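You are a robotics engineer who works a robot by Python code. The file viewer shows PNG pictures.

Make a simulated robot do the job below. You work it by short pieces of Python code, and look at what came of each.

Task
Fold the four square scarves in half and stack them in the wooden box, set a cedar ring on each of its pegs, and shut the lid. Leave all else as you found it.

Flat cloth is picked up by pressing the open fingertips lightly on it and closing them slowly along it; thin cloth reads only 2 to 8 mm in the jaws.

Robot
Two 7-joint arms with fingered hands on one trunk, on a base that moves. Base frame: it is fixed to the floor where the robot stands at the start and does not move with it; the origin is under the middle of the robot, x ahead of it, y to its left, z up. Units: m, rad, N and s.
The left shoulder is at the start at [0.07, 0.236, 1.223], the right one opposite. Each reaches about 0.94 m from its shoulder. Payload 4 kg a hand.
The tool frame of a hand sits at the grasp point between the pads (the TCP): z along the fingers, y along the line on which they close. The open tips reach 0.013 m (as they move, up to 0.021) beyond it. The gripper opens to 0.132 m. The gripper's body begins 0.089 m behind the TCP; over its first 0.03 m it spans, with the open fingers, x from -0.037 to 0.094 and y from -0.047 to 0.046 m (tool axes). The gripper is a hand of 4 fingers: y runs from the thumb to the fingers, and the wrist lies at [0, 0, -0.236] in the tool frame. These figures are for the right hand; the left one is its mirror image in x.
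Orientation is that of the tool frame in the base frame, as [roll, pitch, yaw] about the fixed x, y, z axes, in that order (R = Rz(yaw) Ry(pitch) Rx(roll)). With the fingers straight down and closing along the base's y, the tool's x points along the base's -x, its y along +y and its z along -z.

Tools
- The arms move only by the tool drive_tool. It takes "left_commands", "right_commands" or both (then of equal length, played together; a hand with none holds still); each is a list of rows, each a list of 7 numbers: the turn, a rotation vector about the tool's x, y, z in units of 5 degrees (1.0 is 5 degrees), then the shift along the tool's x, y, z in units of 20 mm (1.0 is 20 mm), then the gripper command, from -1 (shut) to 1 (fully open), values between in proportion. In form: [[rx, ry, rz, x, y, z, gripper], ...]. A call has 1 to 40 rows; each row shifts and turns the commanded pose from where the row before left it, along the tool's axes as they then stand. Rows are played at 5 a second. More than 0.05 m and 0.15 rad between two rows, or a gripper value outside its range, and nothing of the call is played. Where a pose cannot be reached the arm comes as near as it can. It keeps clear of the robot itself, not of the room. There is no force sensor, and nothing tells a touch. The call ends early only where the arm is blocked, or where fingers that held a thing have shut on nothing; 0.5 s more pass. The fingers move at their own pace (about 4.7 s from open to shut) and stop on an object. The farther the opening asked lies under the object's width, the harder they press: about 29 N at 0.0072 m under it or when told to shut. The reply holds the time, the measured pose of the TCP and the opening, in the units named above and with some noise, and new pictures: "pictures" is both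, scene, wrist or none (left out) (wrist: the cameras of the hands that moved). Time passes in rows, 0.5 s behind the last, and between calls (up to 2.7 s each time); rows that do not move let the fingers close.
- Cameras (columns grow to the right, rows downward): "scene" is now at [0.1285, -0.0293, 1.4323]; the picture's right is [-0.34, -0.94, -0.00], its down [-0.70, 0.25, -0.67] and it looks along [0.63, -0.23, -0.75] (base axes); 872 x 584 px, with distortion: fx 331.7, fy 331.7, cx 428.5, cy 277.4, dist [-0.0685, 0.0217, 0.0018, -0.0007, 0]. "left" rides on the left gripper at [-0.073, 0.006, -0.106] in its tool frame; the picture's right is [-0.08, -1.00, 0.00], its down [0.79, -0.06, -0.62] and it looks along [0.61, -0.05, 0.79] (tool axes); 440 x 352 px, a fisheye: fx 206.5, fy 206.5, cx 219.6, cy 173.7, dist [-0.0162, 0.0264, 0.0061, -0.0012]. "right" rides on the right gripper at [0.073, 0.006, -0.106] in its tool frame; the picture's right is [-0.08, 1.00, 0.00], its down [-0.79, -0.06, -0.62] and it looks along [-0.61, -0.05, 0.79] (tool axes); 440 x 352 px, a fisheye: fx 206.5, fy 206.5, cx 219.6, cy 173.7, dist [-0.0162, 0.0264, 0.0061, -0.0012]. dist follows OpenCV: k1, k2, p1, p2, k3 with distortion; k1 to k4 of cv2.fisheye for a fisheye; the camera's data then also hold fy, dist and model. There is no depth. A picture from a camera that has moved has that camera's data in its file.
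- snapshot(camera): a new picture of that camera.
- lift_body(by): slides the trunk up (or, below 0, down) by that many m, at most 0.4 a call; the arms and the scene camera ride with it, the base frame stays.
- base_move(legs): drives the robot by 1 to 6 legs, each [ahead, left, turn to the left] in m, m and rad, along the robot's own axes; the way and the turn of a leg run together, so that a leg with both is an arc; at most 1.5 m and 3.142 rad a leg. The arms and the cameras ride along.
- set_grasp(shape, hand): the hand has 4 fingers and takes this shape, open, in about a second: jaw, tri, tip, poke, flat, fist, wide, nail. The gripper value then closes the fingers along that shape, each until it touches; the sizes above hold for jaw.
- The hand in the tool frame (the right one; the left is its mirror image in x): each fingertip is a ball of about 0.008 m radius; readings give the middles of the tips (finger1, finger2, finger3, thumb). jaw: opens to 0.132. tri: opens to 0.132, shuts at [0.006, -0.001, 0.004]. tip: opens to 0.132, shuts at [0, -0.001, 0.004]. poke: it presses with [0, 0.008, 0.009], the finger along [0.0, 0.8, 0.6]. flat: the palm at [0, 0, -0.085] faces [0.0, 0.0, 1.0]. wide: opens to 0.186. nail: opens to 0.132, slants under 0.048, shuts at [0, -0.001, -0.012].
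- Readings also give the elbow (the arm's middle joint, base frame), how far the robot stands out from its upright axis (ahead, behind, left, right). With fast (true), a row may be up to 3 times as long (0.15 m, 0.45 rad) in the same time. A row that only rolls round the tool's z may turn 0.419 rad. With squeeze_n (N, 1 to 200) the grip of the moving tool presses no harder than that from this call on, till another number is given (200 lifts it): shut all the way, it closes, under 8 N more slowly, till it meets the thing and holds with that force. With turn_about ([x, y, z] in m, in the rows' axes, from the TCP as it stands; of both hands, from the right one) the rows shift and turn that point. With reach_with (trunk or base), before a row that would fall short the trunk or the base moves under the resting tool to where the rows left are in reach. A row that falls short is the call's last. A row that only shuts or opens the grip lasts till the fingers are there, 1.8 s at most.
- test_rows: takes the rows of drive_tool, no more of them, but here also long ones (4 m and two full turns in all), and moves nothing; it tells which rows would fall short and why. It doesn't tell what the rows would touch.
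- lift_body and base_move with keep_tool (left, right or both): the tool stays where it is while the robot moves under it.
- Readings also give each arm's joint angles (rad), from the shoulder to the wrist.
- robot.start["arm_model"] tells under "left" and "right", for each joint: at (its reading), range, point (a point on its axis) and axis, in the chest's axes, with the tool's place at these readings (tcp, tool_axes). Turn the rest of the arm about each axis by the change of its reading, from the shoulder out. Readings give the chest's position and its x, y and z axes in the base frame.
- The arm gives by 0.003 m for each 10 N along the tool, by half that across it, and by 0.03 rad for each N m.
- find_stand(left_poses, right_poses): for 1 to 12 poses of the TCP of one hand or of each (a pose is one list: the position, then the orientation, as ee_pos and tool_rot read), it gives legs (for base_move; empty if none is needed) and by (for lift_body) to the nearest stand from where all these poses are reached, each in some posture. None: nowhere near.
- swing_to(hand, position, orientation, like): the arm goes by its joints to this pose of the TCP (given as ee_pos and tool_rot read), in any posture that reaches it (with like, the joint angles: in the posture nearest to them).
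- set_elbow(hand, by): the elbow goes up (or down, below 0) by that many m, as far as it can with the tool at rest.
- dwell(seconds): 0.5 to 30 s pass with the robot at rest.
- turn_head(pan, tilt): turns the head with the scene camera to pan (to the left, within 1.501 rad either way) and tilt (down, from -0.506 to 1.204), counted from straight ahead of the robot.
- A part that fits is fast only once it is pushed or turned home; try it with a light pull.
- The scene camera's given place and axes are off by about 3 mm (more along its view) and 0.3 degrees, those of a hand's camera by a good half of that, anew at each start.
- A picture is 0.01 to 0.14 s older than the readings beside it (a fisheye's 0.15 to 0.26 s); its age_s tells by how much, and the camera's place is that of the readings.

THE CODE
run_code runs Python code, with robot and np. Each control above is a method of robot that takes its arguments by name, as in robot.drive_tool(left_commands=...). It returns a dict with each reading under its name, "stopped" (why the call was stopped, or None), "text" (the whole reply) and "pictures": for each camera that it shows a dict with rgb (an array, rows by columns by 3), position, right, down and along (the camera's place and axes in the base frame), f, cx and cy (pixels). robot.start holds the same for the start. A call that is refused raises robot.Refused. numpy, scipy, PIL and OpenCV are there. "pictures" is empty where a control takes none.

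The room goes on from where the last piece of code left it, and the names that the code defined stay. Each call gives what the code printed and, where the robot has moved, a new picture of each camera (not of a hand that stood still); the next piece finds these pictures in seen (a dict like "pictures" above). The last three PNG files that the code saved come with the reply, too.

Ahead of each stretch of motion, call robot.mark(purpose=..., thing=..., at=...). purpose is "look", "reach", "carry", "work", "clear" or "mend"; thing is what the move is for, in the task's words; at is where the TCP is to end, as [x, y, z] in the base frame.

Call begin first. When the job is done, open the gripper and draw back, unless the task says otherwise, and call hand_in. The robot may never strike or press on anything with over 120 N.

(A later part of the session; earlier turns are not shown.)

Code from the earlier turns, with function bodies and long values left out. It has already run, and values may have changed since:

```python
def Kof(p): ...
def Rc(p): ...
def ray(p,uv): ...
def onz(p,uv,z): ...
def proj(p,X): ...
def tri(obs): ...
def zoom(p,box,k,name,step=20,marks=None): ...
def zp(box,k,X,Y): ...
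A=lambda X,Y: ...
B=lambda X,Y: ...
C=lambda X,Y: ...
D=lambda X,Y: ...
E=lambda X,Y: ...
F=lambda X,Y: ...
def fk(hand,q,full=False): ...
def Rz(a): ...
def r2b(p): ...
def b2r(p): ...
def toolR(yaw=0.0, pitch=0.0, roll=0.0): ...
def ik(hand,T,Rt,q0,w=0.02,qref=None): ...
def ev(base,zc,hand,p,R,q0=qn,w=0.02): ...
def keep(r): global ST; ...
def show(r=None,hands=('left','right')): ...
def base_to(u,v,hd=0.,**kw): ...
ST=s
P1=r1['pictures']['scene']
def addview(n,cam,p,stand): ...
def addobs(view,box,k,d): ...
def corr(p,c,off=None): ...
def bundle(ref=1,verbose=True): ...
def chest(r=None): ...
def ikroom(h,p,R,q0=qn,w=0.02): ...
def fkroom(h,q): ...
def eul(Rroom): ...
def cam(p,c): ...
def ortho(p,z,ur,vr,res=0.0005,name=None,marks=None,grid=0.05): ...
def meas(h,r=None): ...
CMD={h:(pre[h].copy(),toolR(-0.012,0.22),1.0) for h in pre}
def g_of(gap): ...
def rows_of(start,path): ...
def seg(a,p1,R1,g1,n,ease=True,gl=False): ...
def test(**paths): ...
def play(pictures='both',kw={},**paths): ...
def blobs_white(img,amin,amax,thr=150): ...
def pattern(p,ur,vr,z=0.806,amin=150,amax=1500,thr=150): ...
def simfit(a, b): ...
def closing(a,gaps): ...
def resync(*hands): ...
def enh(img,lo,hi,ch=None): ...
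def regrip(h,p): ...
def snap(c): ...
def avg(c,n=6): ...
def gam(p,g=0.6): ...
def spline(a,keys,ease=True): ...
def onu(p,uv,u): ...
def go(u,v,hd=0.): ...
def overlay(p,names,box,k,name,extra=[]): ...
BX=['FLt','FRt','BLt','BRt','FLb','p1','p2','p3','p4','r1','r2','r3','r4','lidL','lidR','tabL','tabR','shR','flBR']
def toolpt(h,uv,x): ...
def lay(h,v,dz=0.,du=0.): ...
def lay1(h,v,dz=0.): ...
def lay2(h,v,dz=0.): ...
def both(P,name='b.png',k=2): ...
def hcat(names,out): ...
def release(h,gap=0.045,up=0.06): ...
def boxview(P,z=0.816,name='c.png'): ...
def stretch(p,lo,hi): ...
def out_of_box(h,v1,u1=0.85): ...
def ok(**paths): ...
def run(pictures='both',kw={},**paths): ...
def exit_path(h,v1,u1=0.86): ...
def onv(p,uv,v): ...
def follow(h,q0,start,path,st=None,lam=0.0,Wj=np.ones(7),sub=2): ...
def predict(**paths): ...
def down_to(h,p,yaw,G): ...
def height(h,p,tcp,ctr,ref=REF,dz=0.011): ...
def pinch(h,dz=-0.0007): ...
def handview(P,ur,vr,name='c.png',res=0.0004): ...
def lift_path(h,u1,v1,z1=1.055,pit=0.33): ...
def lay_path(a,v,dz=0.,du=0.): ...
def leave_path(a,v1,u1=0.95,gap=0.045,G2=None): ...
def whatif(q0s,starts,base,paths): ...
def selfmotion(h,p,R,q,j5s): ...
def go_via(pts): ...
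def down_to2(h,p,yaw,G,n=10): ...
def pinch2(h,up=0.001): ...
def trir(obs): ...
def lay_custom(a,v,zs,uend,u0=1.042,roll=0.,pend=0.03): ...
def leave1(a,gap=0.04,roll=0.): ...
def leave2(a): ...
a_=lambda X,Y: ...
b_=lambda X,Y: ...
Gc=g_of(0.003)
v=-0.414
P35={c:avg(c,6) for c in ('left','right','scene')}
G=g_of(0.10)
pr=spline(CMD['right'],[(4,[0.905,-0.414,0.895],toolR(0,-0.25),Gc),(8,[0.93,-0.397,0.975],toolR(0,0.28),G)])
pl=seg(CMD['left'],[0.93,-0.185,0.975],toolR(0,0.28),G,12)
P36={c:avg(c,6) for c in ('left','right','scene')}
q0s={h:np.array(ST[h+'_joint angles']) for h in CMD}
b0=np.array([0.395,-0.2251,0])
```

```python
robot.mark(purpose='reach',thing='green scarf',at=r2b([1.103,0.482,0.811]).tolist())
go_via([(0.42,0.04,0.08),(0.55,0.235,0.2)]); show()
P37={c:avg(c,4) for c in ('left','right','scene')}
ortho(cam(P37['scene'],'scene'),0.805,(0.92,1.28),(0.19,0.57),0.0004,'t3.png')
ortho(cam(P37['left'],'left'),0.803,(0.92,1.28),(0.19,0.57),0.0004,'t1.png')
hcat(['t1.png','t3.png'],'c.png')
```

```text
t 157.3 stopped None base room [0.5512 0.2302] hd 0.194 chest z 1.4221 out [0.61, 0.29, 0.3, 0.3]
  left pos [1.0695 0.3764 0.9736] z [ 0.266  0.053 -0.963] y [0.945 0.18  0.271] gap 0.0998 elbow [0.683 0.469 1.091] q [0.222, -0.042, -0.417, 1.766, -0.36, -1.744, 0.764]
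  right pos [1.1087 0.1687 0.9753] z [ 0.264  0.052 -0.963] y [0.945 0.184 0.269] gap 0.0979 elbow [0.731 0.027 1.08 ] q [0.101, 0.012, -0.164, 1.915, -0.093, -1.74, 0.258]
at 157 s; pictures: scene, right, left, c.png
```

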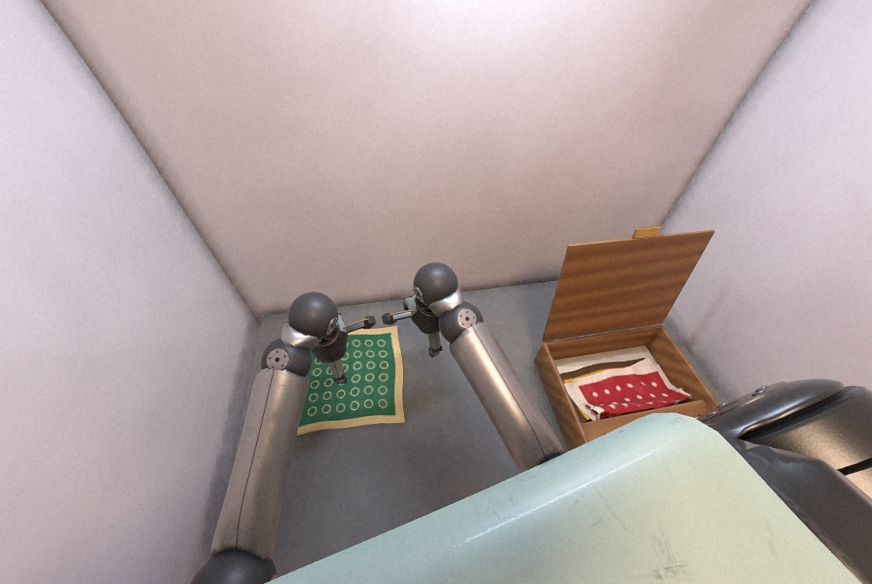

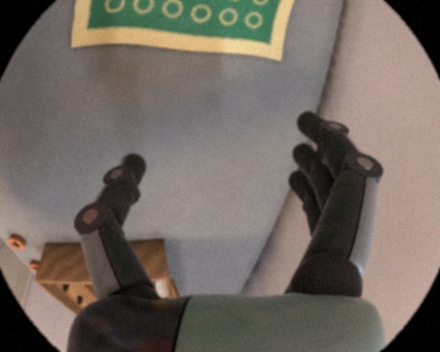

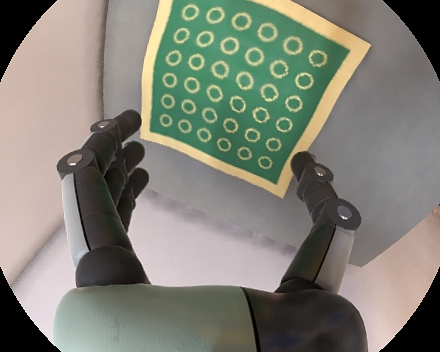

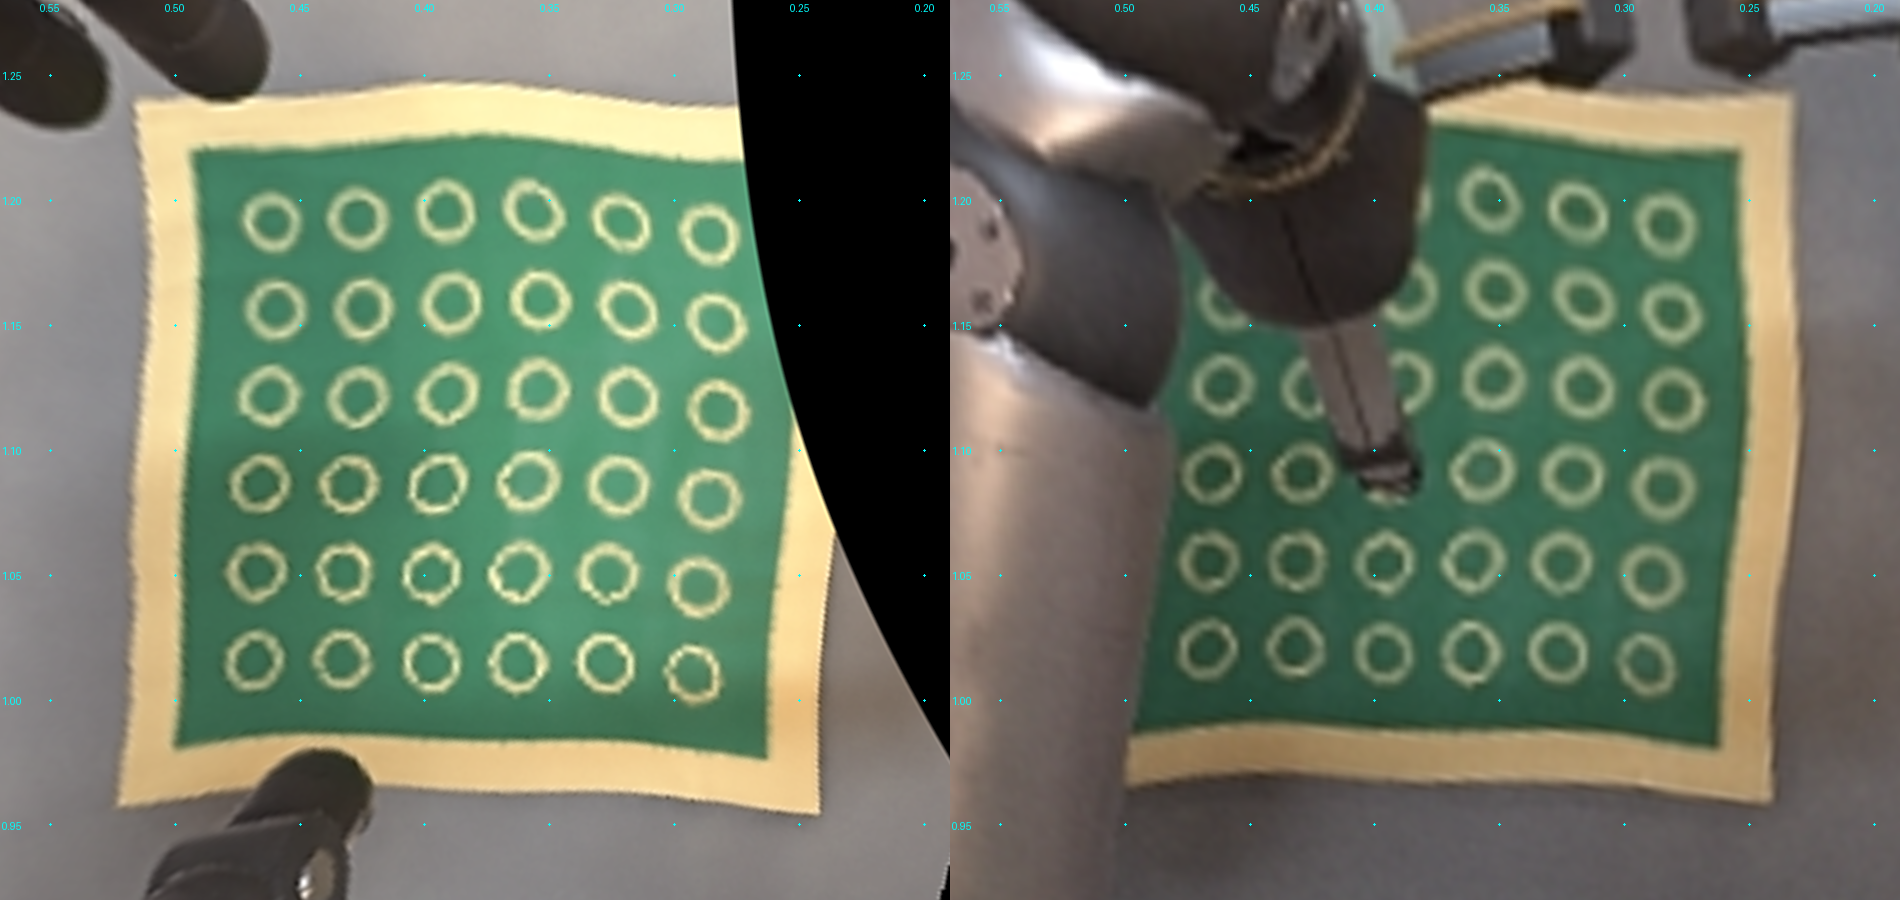

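```python
def down_to3(h,p,yaw,G,n=10):
    p=np.array(p,float)
    return spline(CMD[h],[(n,p+[0.0,-0.004,0.06],toolR(yaw,0.06),G),(3,p+[0,0,0.015],toolR(yaw,0.01),G),(3,p,None,G)])
pl=down_to3('left',[1.103,0.483,0.8108],-0.028,G); pr=down_to3('right',[1.106,0.273,0.8148],-0.028,G)
predict(left=pl,right=pr)
r=run(left=pl,right=pr); show(); print(r['left_fingertips'],r['right_fingertips'])
P38={c:avg(c,4) for c in ('left','right')}
for h in ('left','right'): print(h,height(h,P38[h],meas(h)[0],1.101,cam(P1,'scene')))
```

```text
left end q [ 0.45 -0.02 -0.17  1.01 -0.42 -1.43  0.35] min j2 -0.09 min j6 -1.74 j5 -0.48..-0.38 elbow v 0.463..0.501 z min 1.091
right end q [ 0.34 -0.12 -0.33  1.15  0.02 -1.5   0.55] min j2 -0.12 min j6 -1.75 j5 -0.07..0.03 elbow v 0.030..0.094 z min 1.082
left meas-cmd [-0.   1.7  0. ] rot [ 0.004  0.006 -0.005]
right meas-cmd [-1.3  2.8  0.6] rot [ 0.     0.005 -0.002]
t 161.1 stopped None base room [0.5511 0.23  ] hd 0.194 chest z 1.4221 out [0.67, 0.29, 0.3, 0.3]
  left pos [1.103  0.4847 0.8108] z [ 0.004  0.004 -1.   ] y [ 0.999 -0.033  0.004] gap 0.0998 elbow [0.751 0.498 1.123] q [0.447, -0.019, -0.169, 1.012, -0.405, -1.438, 0.335]
  right pos [1.1047 0.2758 0.8154] z [ 0.005 -0.    -1.   ] y [ 1.    -0.03   0.005] gap 0.0979 elbow [0.795 0.092 1.108] q [0.339, -0.12, -0.333, 1.148, 0.033, -1.499, 0.545]
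[[-0.023, 0.0582, 0.0052], [-0.0005, 0.0591, 0.0054], [0.0235, 0.0585, 0.0048], [0.0005, -0.0593, 0.0044]] [[0.0227, 0.0584, 0.0055], [0.0001, 0.0573, 0.0043], [-0.023, 0.0568, 0.005], [0.0, -0.059, 0.0043]]
left {'cc': 0.93, 'depth': 0.0086, 'du': -0.0019, 'dv': 0.0049}
right {'cc': 0.91, 'depth': 0.0119, 'du': 0.0036, 'dv': 0.003}
at 161 s; pictures: scene, right, left
```

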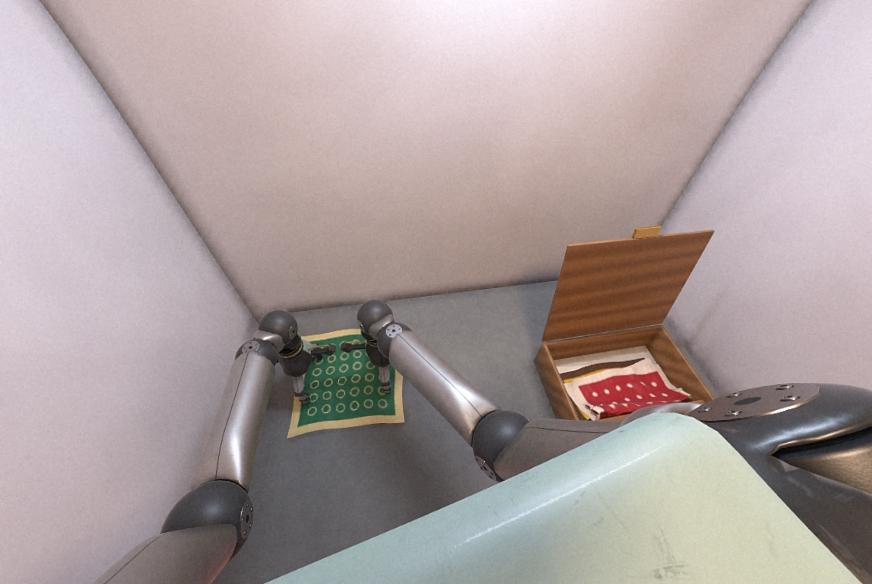

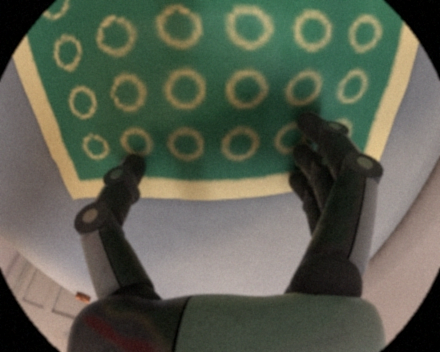

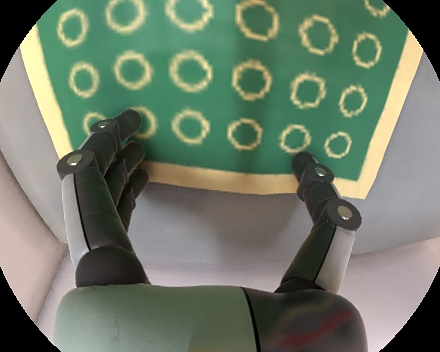

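```python
robot.mark(purpose='work',thing='green scarf',at=r2b([1.103,0.483,0.812]).tolist())
def pinch3(h,down,up=0.0022):
    a=seg(CMD[h],CMD[h][0]-[0,0,down],toolR(-0.028,0.014),G,1); a+=closing(a[-1],[0]); a+=seg(a[-1],a[-1][0]+[0,0,up],None,-1,7,ease=False); return a+closing(a[-1],[0])
r=play(left=pinch3('left',0.0012),right=pinch3('right',0.0008)); show(); print(r['left_fingertips'],r['right_fingertips'])
P39={c:avg(c,4) for c in ('left','right','scene')}; both(P39); handview(P39,(0.95,1.26),(0.19,0.57))
```

```text
left meas-cmd [-0.7  0.7 -0.7] rot [ 0.002  0.008 -0.003]
right meas-cmd [-1.9  3.5  1.4] rot [ 0.     0.007 -0.003]
t 168.1 stopped None base room [0.5511 0.23  ] hd 0.194 chest z 1.4221 out [0.65, 0.29, 0.3, 0.3]
  left pos [1.1023 0.4837 0.8111] z [ 0.006  0.002 -1.   ] y [ 1.    -0.031  0.006] gap 0.0032 elbow [0.75  0.498 1.122] q [0.443, -0.019, -0.169, 1.016, -0.403, -1.438, 0.337]
  right pos [1.1041 0.2765 0.8176] z [ 0.007 -0.    -1.   ] y [ 1.    -0.031  0.007] gap 0.0016 elbow [0.794 0.092 1.108] q [0.335, -0.12, -0.337, 1.157, 0.035, -1.504, 0.546]
[[-0.0231, -0.0081, 0.0015], [0.0005, 0.0109, 0.0038], [0.0232, -0.0122, -0.0017], [-0.0005, -0.0044, -0.0025]] [[0.0232, -0.0091, 0.0009], [0.0002, 0.0062, 0.0066], [-0.023, -0.0017, -0.0018], [0.0, -0.0076, -0.0002]]
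at 168 s; pictures: scene, right, left, b.png, c.png
```

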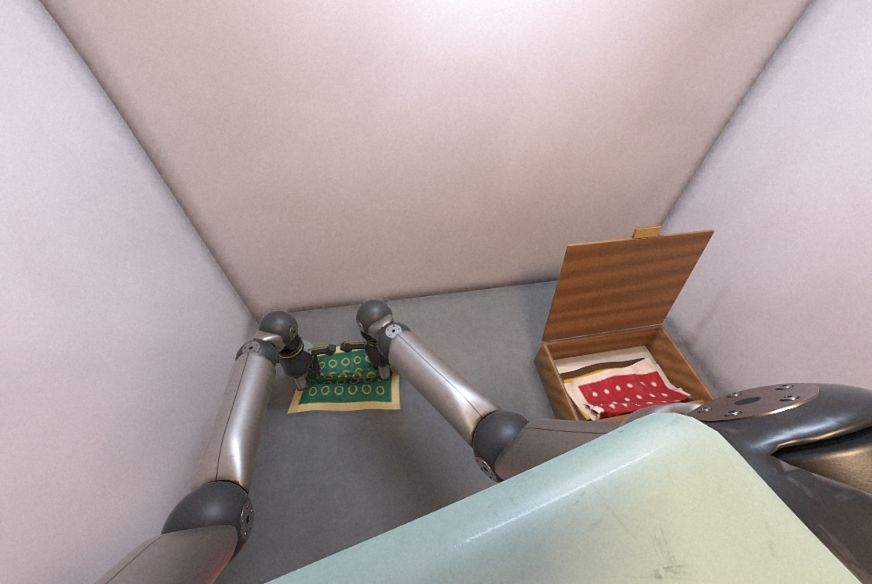

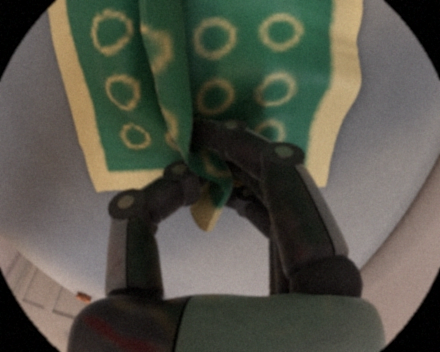

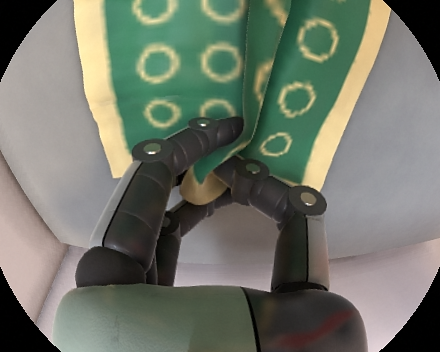

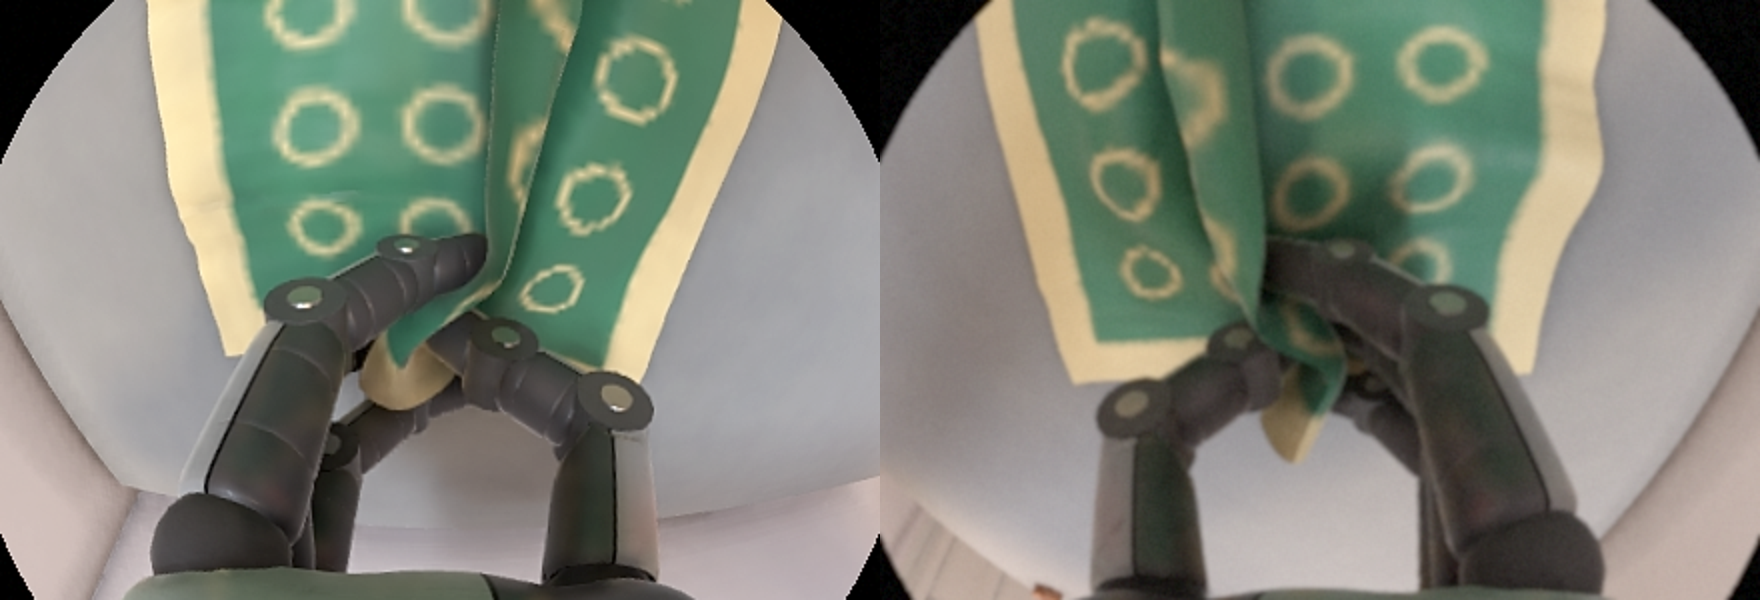

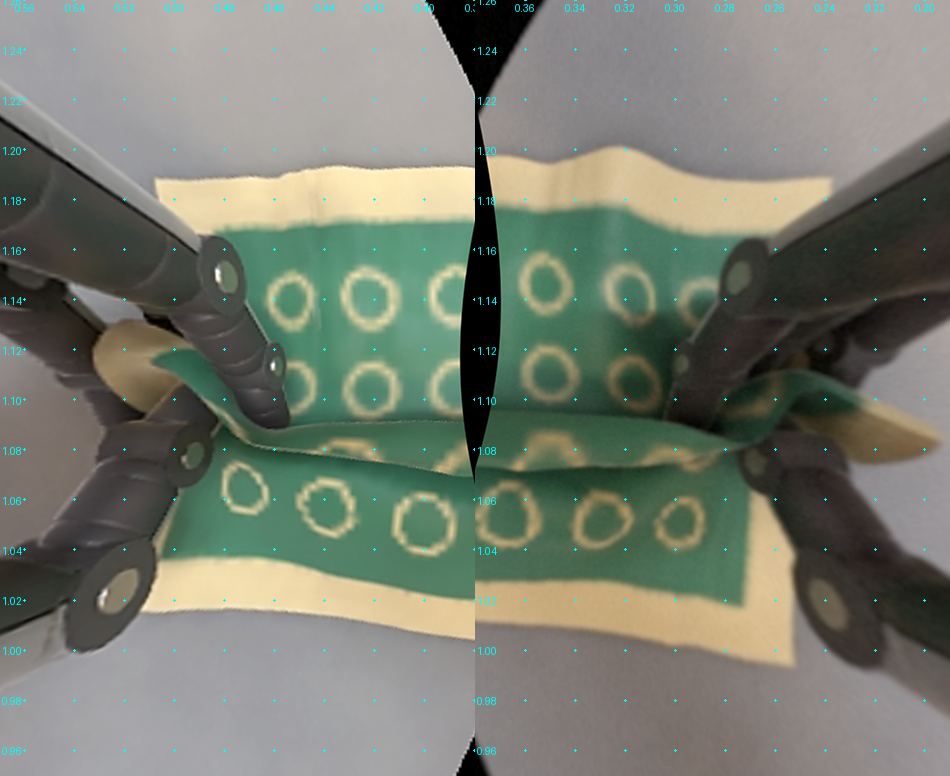

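```python
hd=0.194; B0=np.array([0.5511,0.230,0]); endp={h:B0+Rz(hd)@np.array([0.545,sg*0.1045,1.045]) for h,sg in (('left',1),('right',-1))}
robot.mark(purpose='work',thing='green scarf',at=r2b(endp['left']).tolist())
def lift2(h):
    p=CMD[h][0]; e=endp[h]; return spline(CMD[h],[(4,p+[0,0,0.04],toolR(-0.028,0.03),-1),(4,[p[0]+0.2*(e[0]-p[0]),p[1]+0.2*(e[1]-p[1]),0.935],toolR(0.015,0.13),-1),(7,e,toolR(hd,0.33),-1)])
pl=lift2('left'); pr=lift2('right'); predict(left=pl,right=pr)
r=run(left=pl,right=pr); show(); print(r['left_fingertips'],r['right_fingertips'])
P40={c:avg(c,4) for c in ('left','right','scene')}
zoom(gam(P40['left'],.7),(110,0,350,240),4,'t1.png',step=0); zoom(gam(P40['right'],.6),(100,0,340,240),4,'t2.png',step=0); hcat(['t1.png','t2.png'],'b.png')
zoom(gam(P40['scene'],.8),(280,280,440,400),7,'a.png')
```

```text
left end q [ 0.21 -0.11 -0.2   1.95 -0.42 -1.89  0.59] min j2 -0.13 min j6 -1.89 j5 -0.47..-0.41 elbow v 0.451..0.499 z min 1.091
right end q [ 0.24  0.02 -0.37  1.97 -0.04 -1.88  0.41] min j2 -0.12 min j6 -1.88 j5 -0.04..0.04 elbow v 0.041..0.093 z min 1.092
left meas-cmd [ 0.1  0.4 -1.2] rot [0.001 0.008 0.004]
right meas-cmd [-0.7  2.8  0.4] rot [ 0.     0.01  -0.002]
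t 171.5 stopped None base room [0.5511 0.23  ] hd 0.194 chest z 1.4221 out [0.59, 0.29, 0.3, 0.3]
  left pos [1.0658 0.438  1.0438] z [ 0.31   0.064 -0.948] y [0.93  0.186 0.317] gap 0.0011 elbow [0.684 0.45  1.092] q [0.211, -0.117, -0.192, 1.951, -0.454, -1.89, 0.614]
  right pos [1.1053 0.2354 1.0454] z [ 0.309  0.062 -0.949] y [0.932 0.181 0.315] gap 0.0 elbow [0.774 0.039 1.092] q [0.241, 0.021, -0.37, 1.963, -0.03, -1.88, 0.401]
[[-0.0228, -0.0088, 0.0006], [-0.0002, 0.0114, 0.0049], [0.0232, -0.0143, -0.0025], [-0.0001, -0.004, -0.0021]] [[0.0232, -0.0091, 0.0009], [-0.0003, 0.0077, 0.0081], [-0.0227, -0.0044, -0.0008], [0.0006, -0.0043, -0.0014]]
at 172 s; pictures: scene, right, left, b.png, a.png
```

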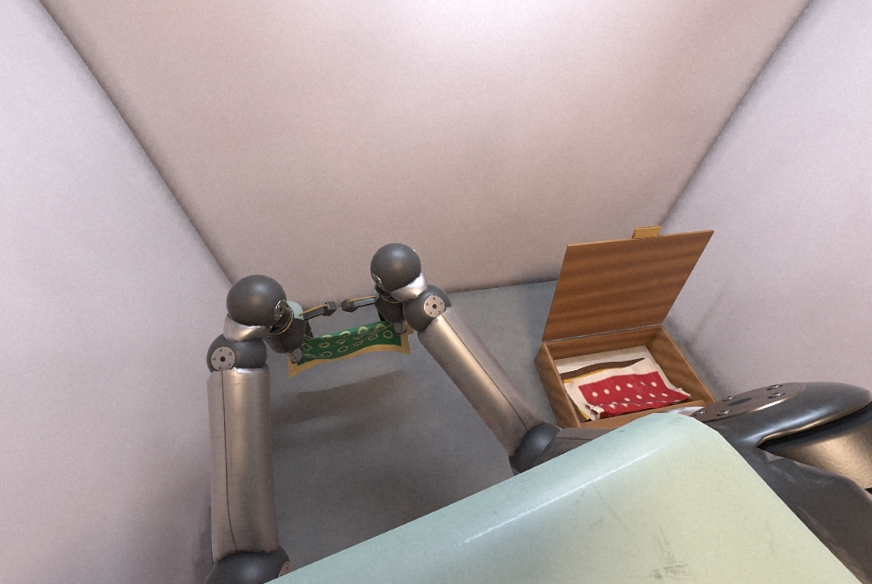

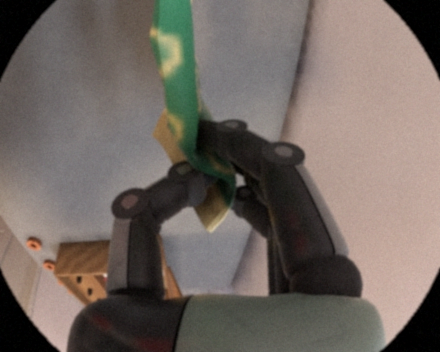

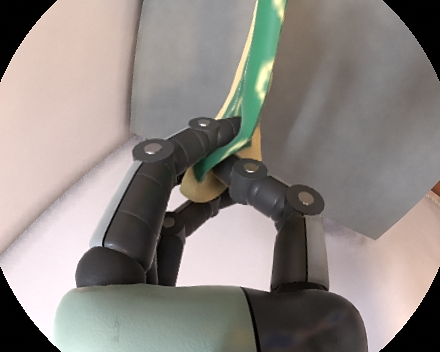

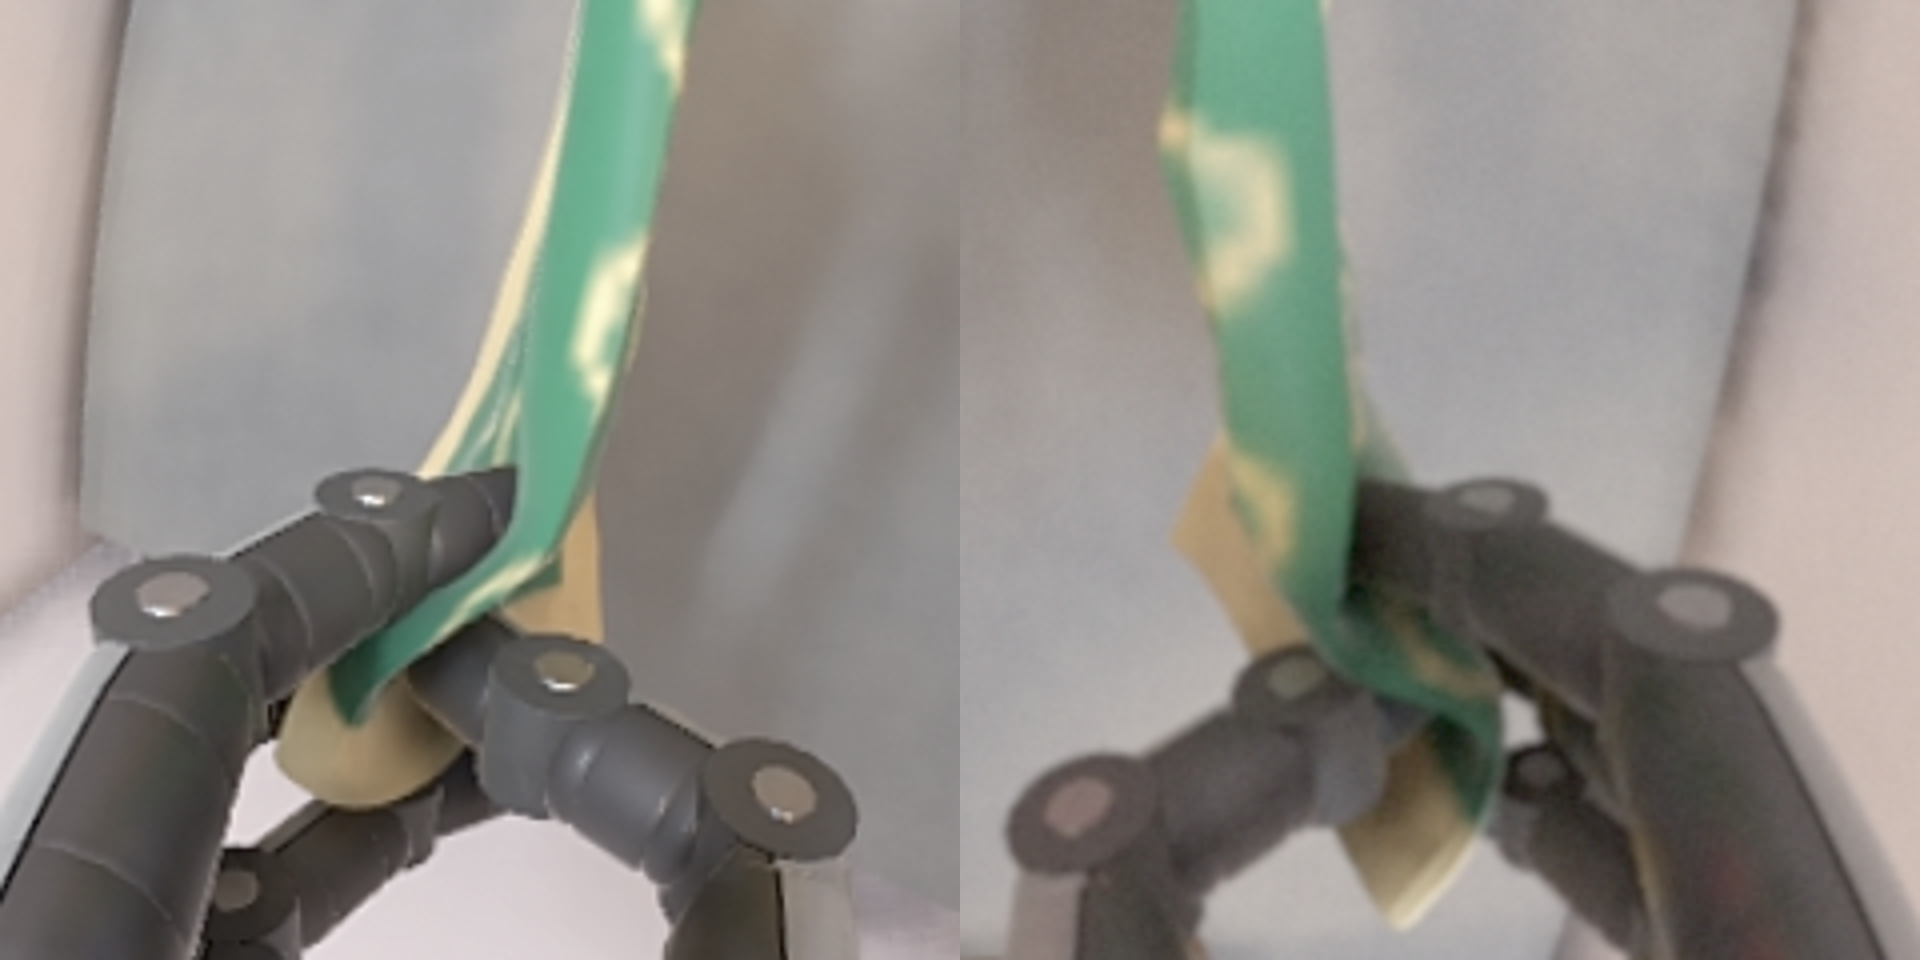

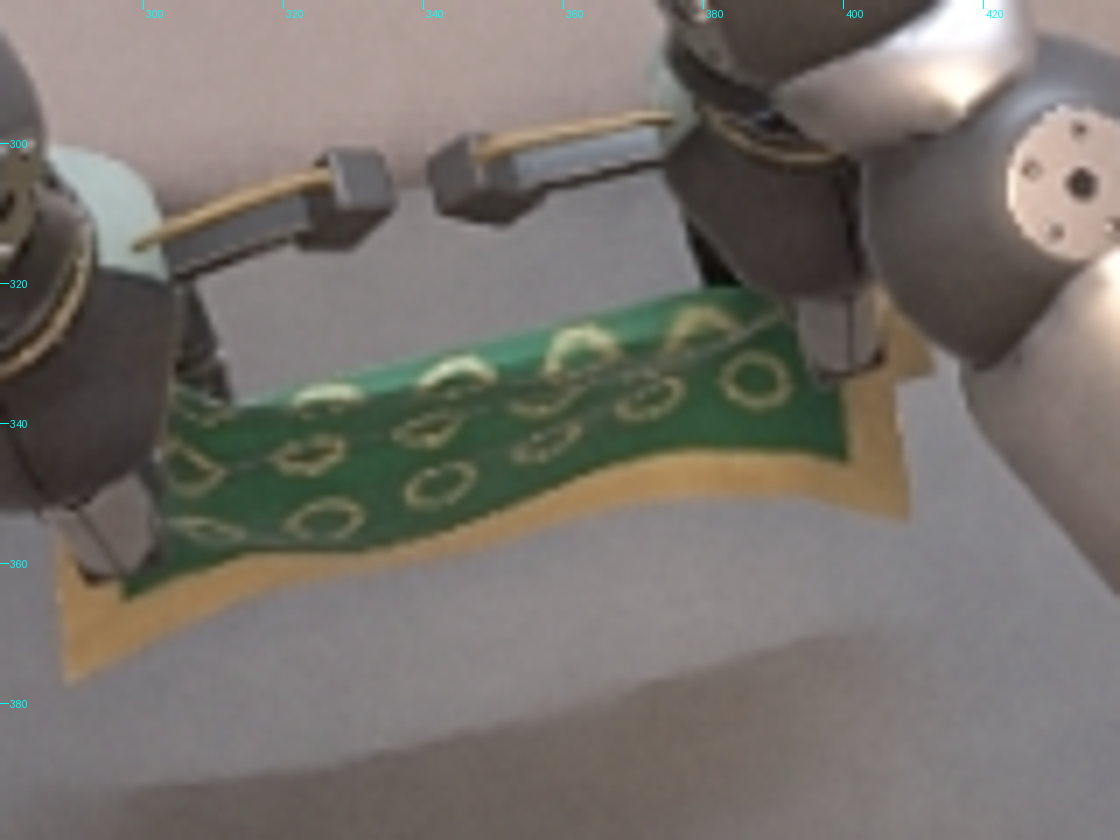

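```python
pS=cam(P40['scene'],'scene')
for h,a,b in (('left',(289,377),(260.3,159.5)),('right',(409,353.5),(152,134.5))):
    X,e=trir([(pS,a),(cam(P40[h],h),b)]); print(h,(X-meas(h)[0])@Rz(hd),e)
robot.mark(purpose='carry',thing='green scarf',at=r2b([0.94,-0.2,0.855]).tolist())
go_via([(0.43,0.06,0.06),(0.40,-0.225,0)]); show()
P41={c:avg(c,4) for c in ('left','right','scene')}
overlay(cam(P41['scene'],'scene'),BX,(260,190,540,510),3,'a.png')
```

```text
left [-0.0217  0.0414 -0.0811] [0.0007 0.0007]
right [-0.0412 -0.0165 -0.1065] [0.0004 0.0004]
t 175.2 stopped None base room [ 0.3999 -0.229 ] hd 0.002 chest z 1.4224 out [0.59, 0.29, 0.3, 0.3]
  left pos [ 0.9449 -0.1278  1.043 ] z [ 0.317 -0.002 -0.948] y [0.948 0.001 0.317] gap 0.0003 elbow [ 0.573 -0.044  1.092] q [0.209, -0.117, -0.19, 1.951, -0.454, -1.89, 0.614]
  right pos [ 0.9437 -0.3344  1.0454] z [ 0.316 -0.002 -0.949] y [ 0.949 -0.005  0.316] gap 0.0 elbow [ 0.58  -0.464  1.092] q [0.241, 0.021, -0.37, 1.963, -0.03, -1.88, 0.401]
at 176 s; pictures: scene, right, left, a.png
```

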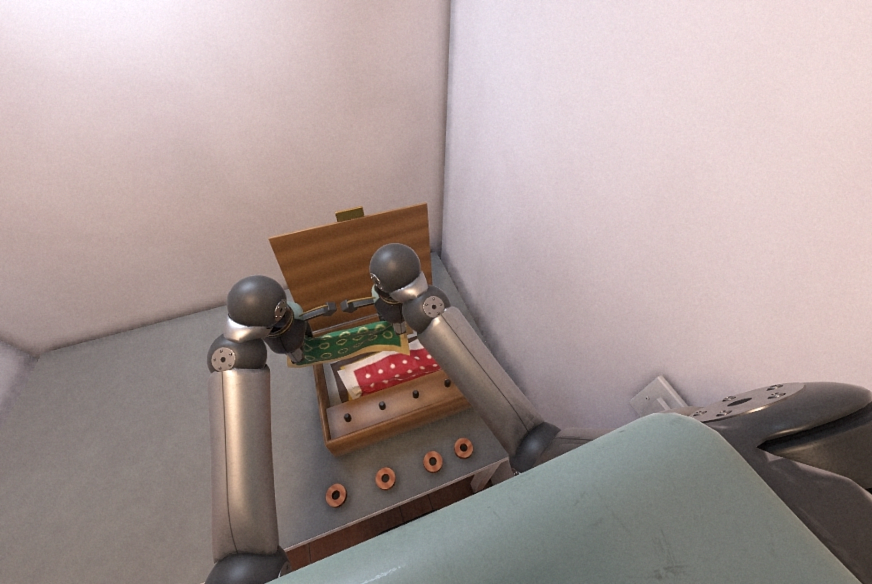

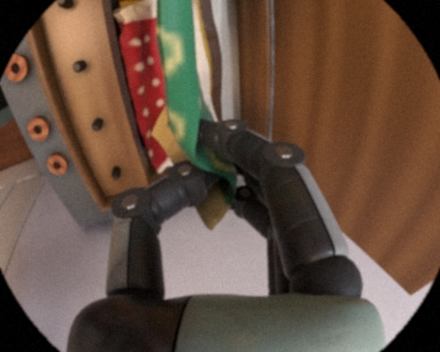

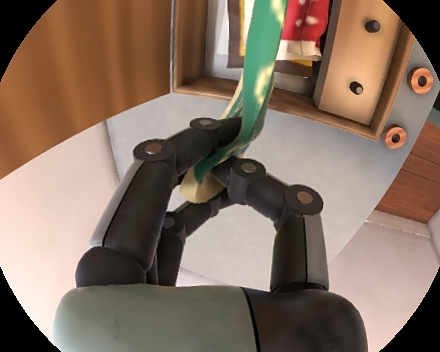

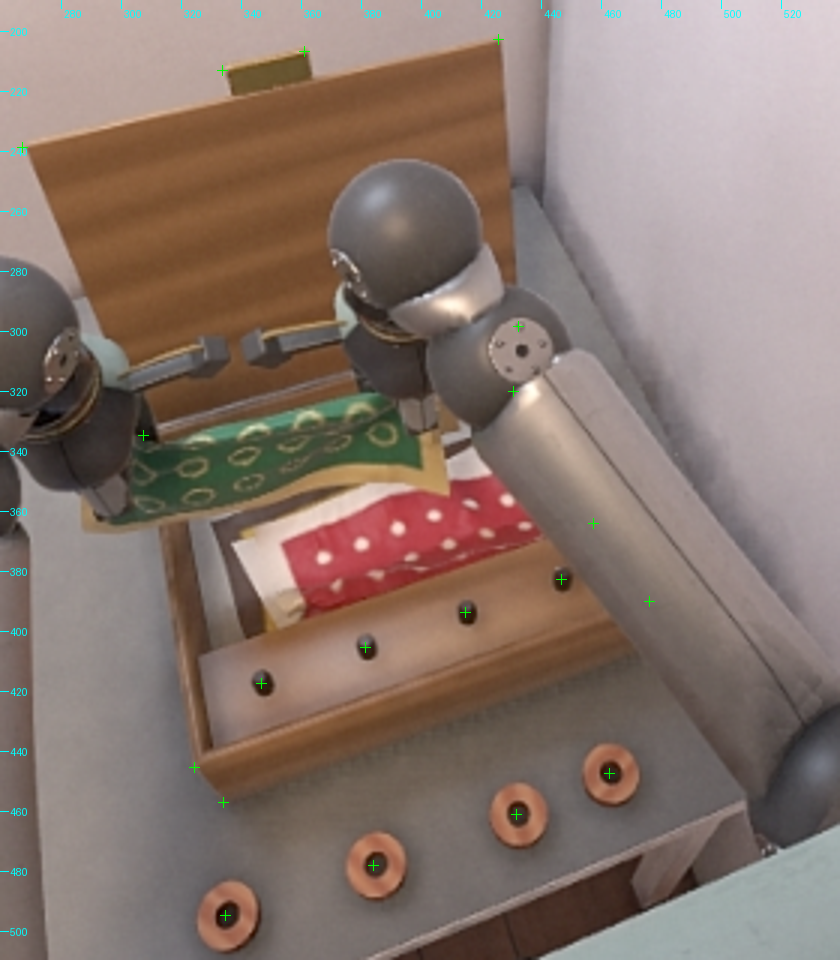

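```python
def lay_g(a,v,zs,uend,u0,pm=0.66,pend=0.08):
    return spline(a,[(5,[0.985,v+0.008,a[0][2]-0.003],toolR(0,0.48),-1),(5,[u0-0.007,v,zs[0]],toolR(0,pm),-1),(4,[u0,v,zs[1]],None,-1),(2,[u0-0.002,v,zs[2]],toolR(0,pm),-1),(3,[u0-0.025,v,zs[3]],toolR(0,pm-0.08),-1),(4,[(u0+uend)/2-0.012,v,zs[4]],toolR(0,0.36),-1),(5,[uend,v,zs[5]],toolR(0,pend),-1)])
def leave3(a):
    p=a[0]; G=g_of(0.04); b=closing(a,[0.04])
    return b+spline(b[-1],[(4,[0.926,p[1],0.872],toolR(0,0.05),G),(3,[0.915,p[1],0.9],toolR(0,0.1),G),(5,[0.93,p[1]+0.006,0.96],toolR(0,0.28),G)])
pl=lay_g(CMD['left'],-0.203,[0.985,0.932,0.910,0.889,0.865,0.847],0.943,1.032)
pr=lay_g(CMD['right'],-0.4125,[1.0,0.950,0.930,0.906,0.874,0.848],0.939,1.04)
predict(left=pl+leave3(pl[-1]),right=pr+leave3(pr[-1])); g=ok(left=(pl+leave3(pl[-1]))[:40],right=(pr+leave3(pr[-1]))[:40]); print(g)
if g[0]:
    r=run(left=pl,right=pr); show()
    P42={c:avg(c,4) for c in ('left','right','scene')}; both(P42); boxview(P42,0.826)
```

```text
left end q [ 0.22 -0.09 -0.34  1.71 -0.74 -1.73  1.07] min j2 -0.14 min j6 -1.86 j5 -0.74..-0.14 elbow v -0.050..0.081 z min 1.092
right end q [ 0.08  0.01 -0.14  1.9  -0.14 -1.7   0.28] min j2 -0.03 min j6 -1.85 j5 -0.14..0.02 elbow v -0.509..-0.451 z min 1.080
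(True, 'every row is in reach')
left meas-cmd [-1.9 -2.9 -1.9] rot [0.005 0.011 0.007]
right meas-cmd [-2.7  1.   0.2] rot [ 0.007  0.008 -0.007]
t 182.0 stopped None base room [ 0.4002 -0.2325] hd 0.000 chest z 1.4222 out [0.59, 0.29, 0.3, 0.3]
  left pos [ 0.9411 -0.2059  0.8451] z [ 0.069  0.005 -0.998] y [0.998 0.007 0.069] gap 0.0002 elbow [ 0.618 -0.037  1.109] q [0.358, -0.077, -0.375, 1.234, -0.628, -1.52, 1.021]
  right pos [ 0.9363 -0.4115  0.8482] z [ 0.072  0.006 -0.997] y [ 0.997 -0.007  0.072] gap 0.0 elbow [ 0.56  -0.459  1.086] q [0.175, -0.019, -0.106, 1.484, -0.119, -1.583, 0.23]
at 182 s; pictures: scene, right, left, b.png, c.png
```

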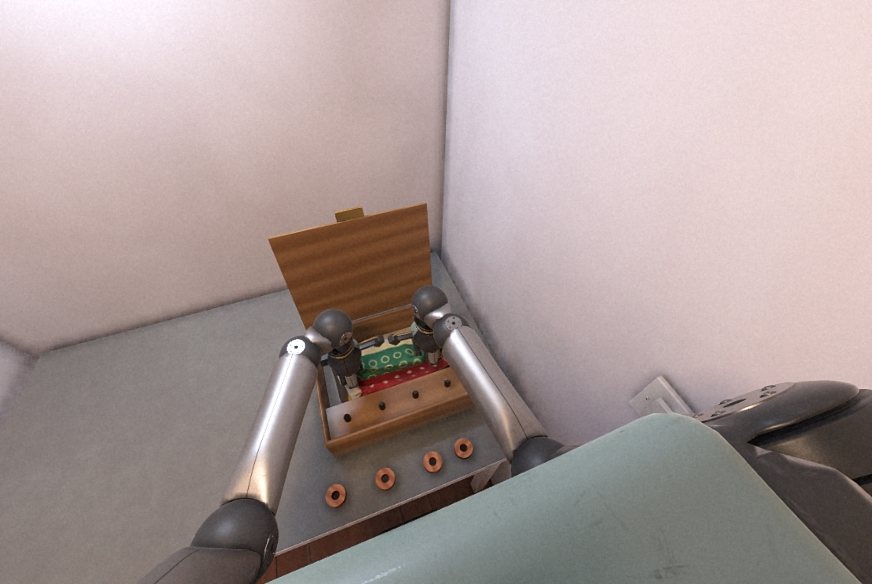

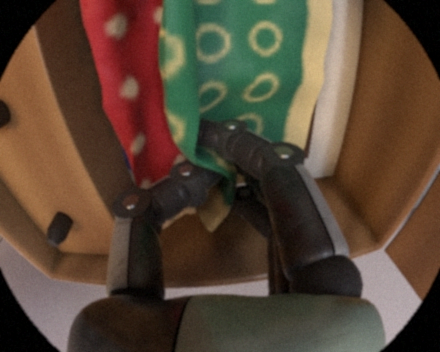

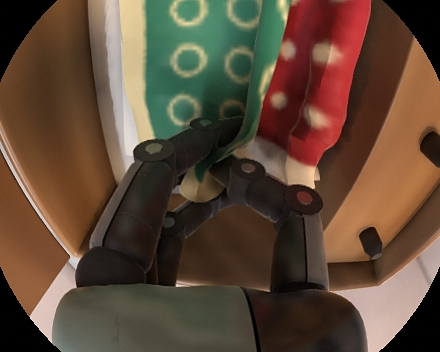

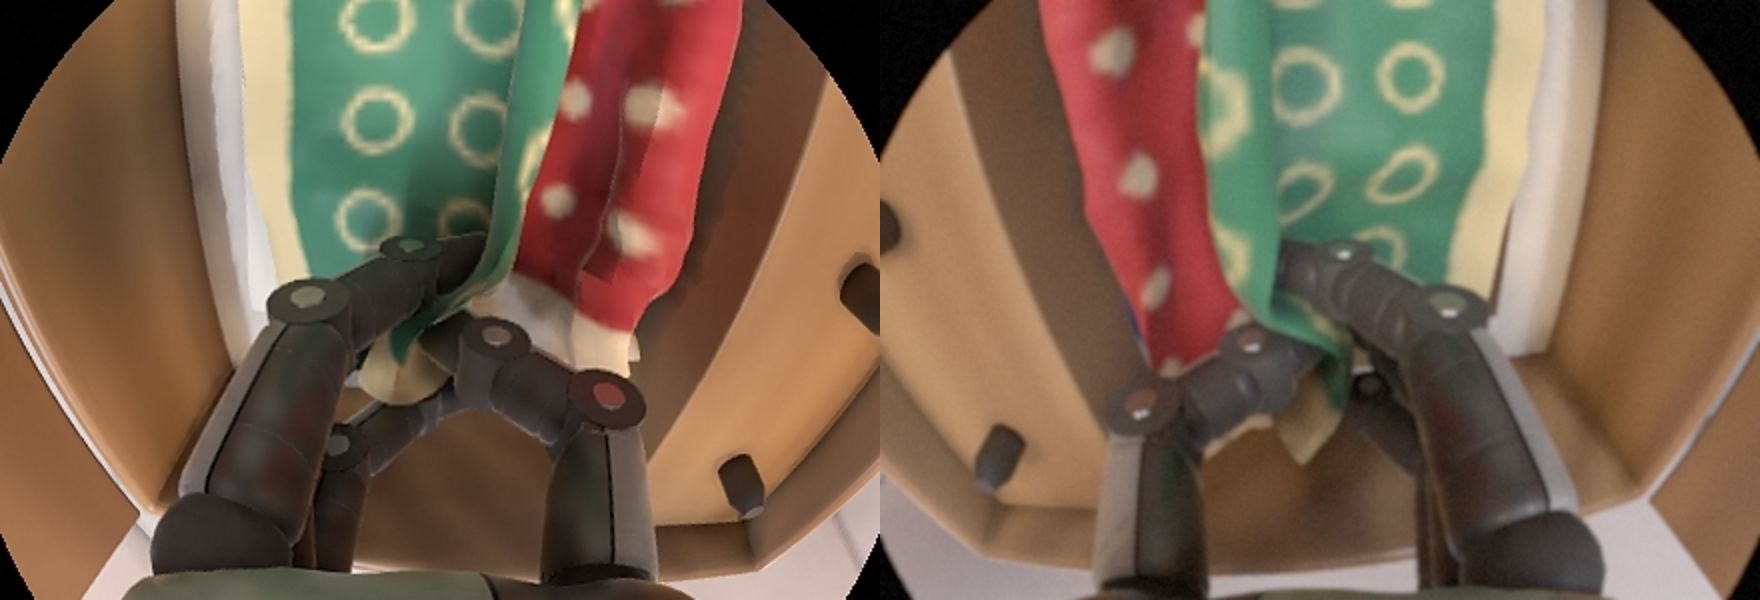

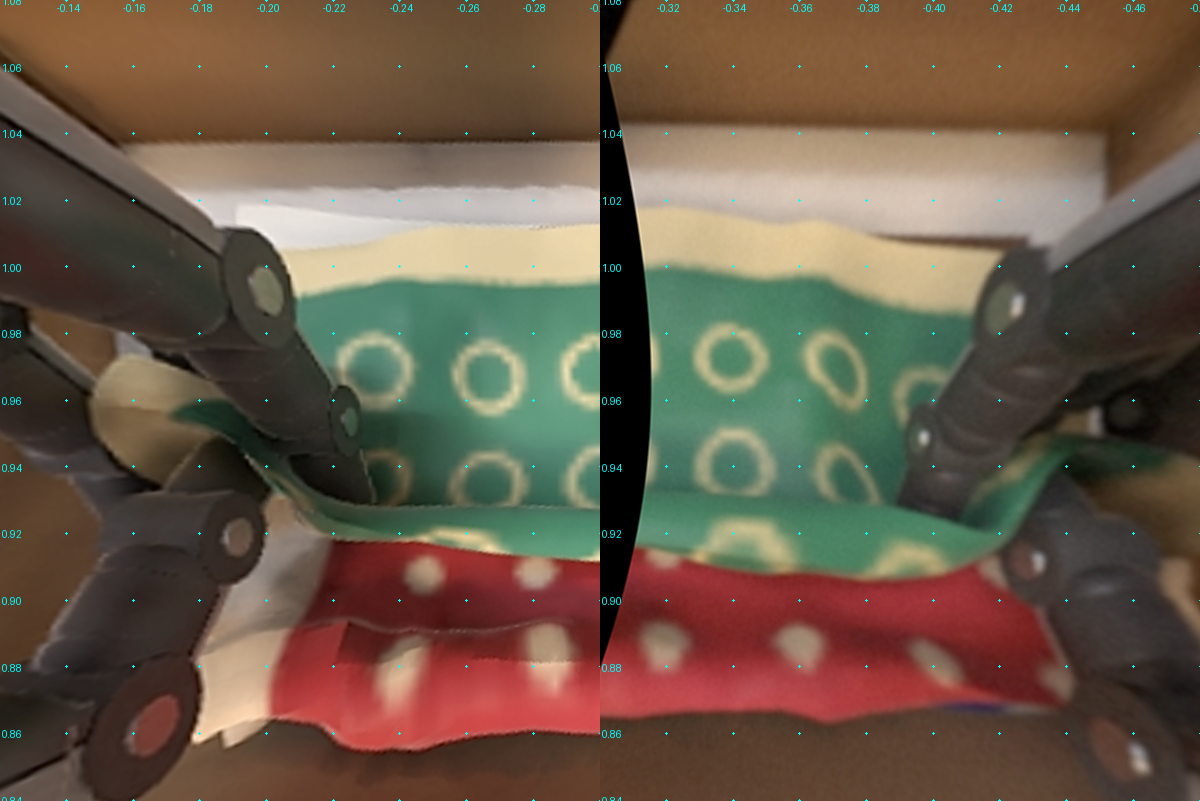

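```python
robot.mark(purpose='clear',thing='green scarf',at=r2b([0.93,-0.197,0.96]).tolist())
pl=leave3(CMD['left']); pr=leave3(CMD['right']); predict(left=pl,right=pr)
r=run(left=pl,right=pr); show()
P43={c:avg(c,6) for c in ('left','right','scene')}; both(P43); boxview(P43,0.826)
```

```text
left end q [ 0.22 -0.09 -0.34  1.72 -0.72 -1.73  1.06] min j2 -0.14 min j6 -1.74 j5 -0.72..-0.63 elbow v -0.054..-0.036 z min 1.092
right end q [ 0.07  0.01 -0.15  1.91 -0.12 -1.7   0.27] min j2 -0.03 min j6 -1.73 j5 -0.13..-0.12 elbow v -0.466..-0.454 z min 1.078
left meas-cmd [-0.7 -2.6 -1.2] rot [0.003 0.012 0.006]
right meas-cmd [-2.2  1.2 -0.2] rot [ 0.005  0.015 -0.003]
t 186.3 stopped None base room [ 0.4002 -0.2325] hd 0.000 chest z 1.4222 out [0.58, 0.29, 0.3, 0.3]
  left pos [ 0.9293 -0.1996  0.9588] z [ 0.264  0.005 -0.964] y [0.964 0.005 0.264] gap 0.0403 elbow [ 0.574 -0.038  1.092] q [0.218, -0.084, -0.347, 1.714, -0.686, -1.733, 1.033]
  right pos [ 0.9278 -0.4053  0.9598] z [ 0.262  0.004 -0.965] y [ 0.965 -0.004  0.262] gap 0.0415 elbow [ 0.526 -0.467  1.078] q [0.077, 0.009, -0.152, 1.899, -0.119, -1.709, 0.269]
at 186 s; pictures: scene, right, left, b.png, c.png
```

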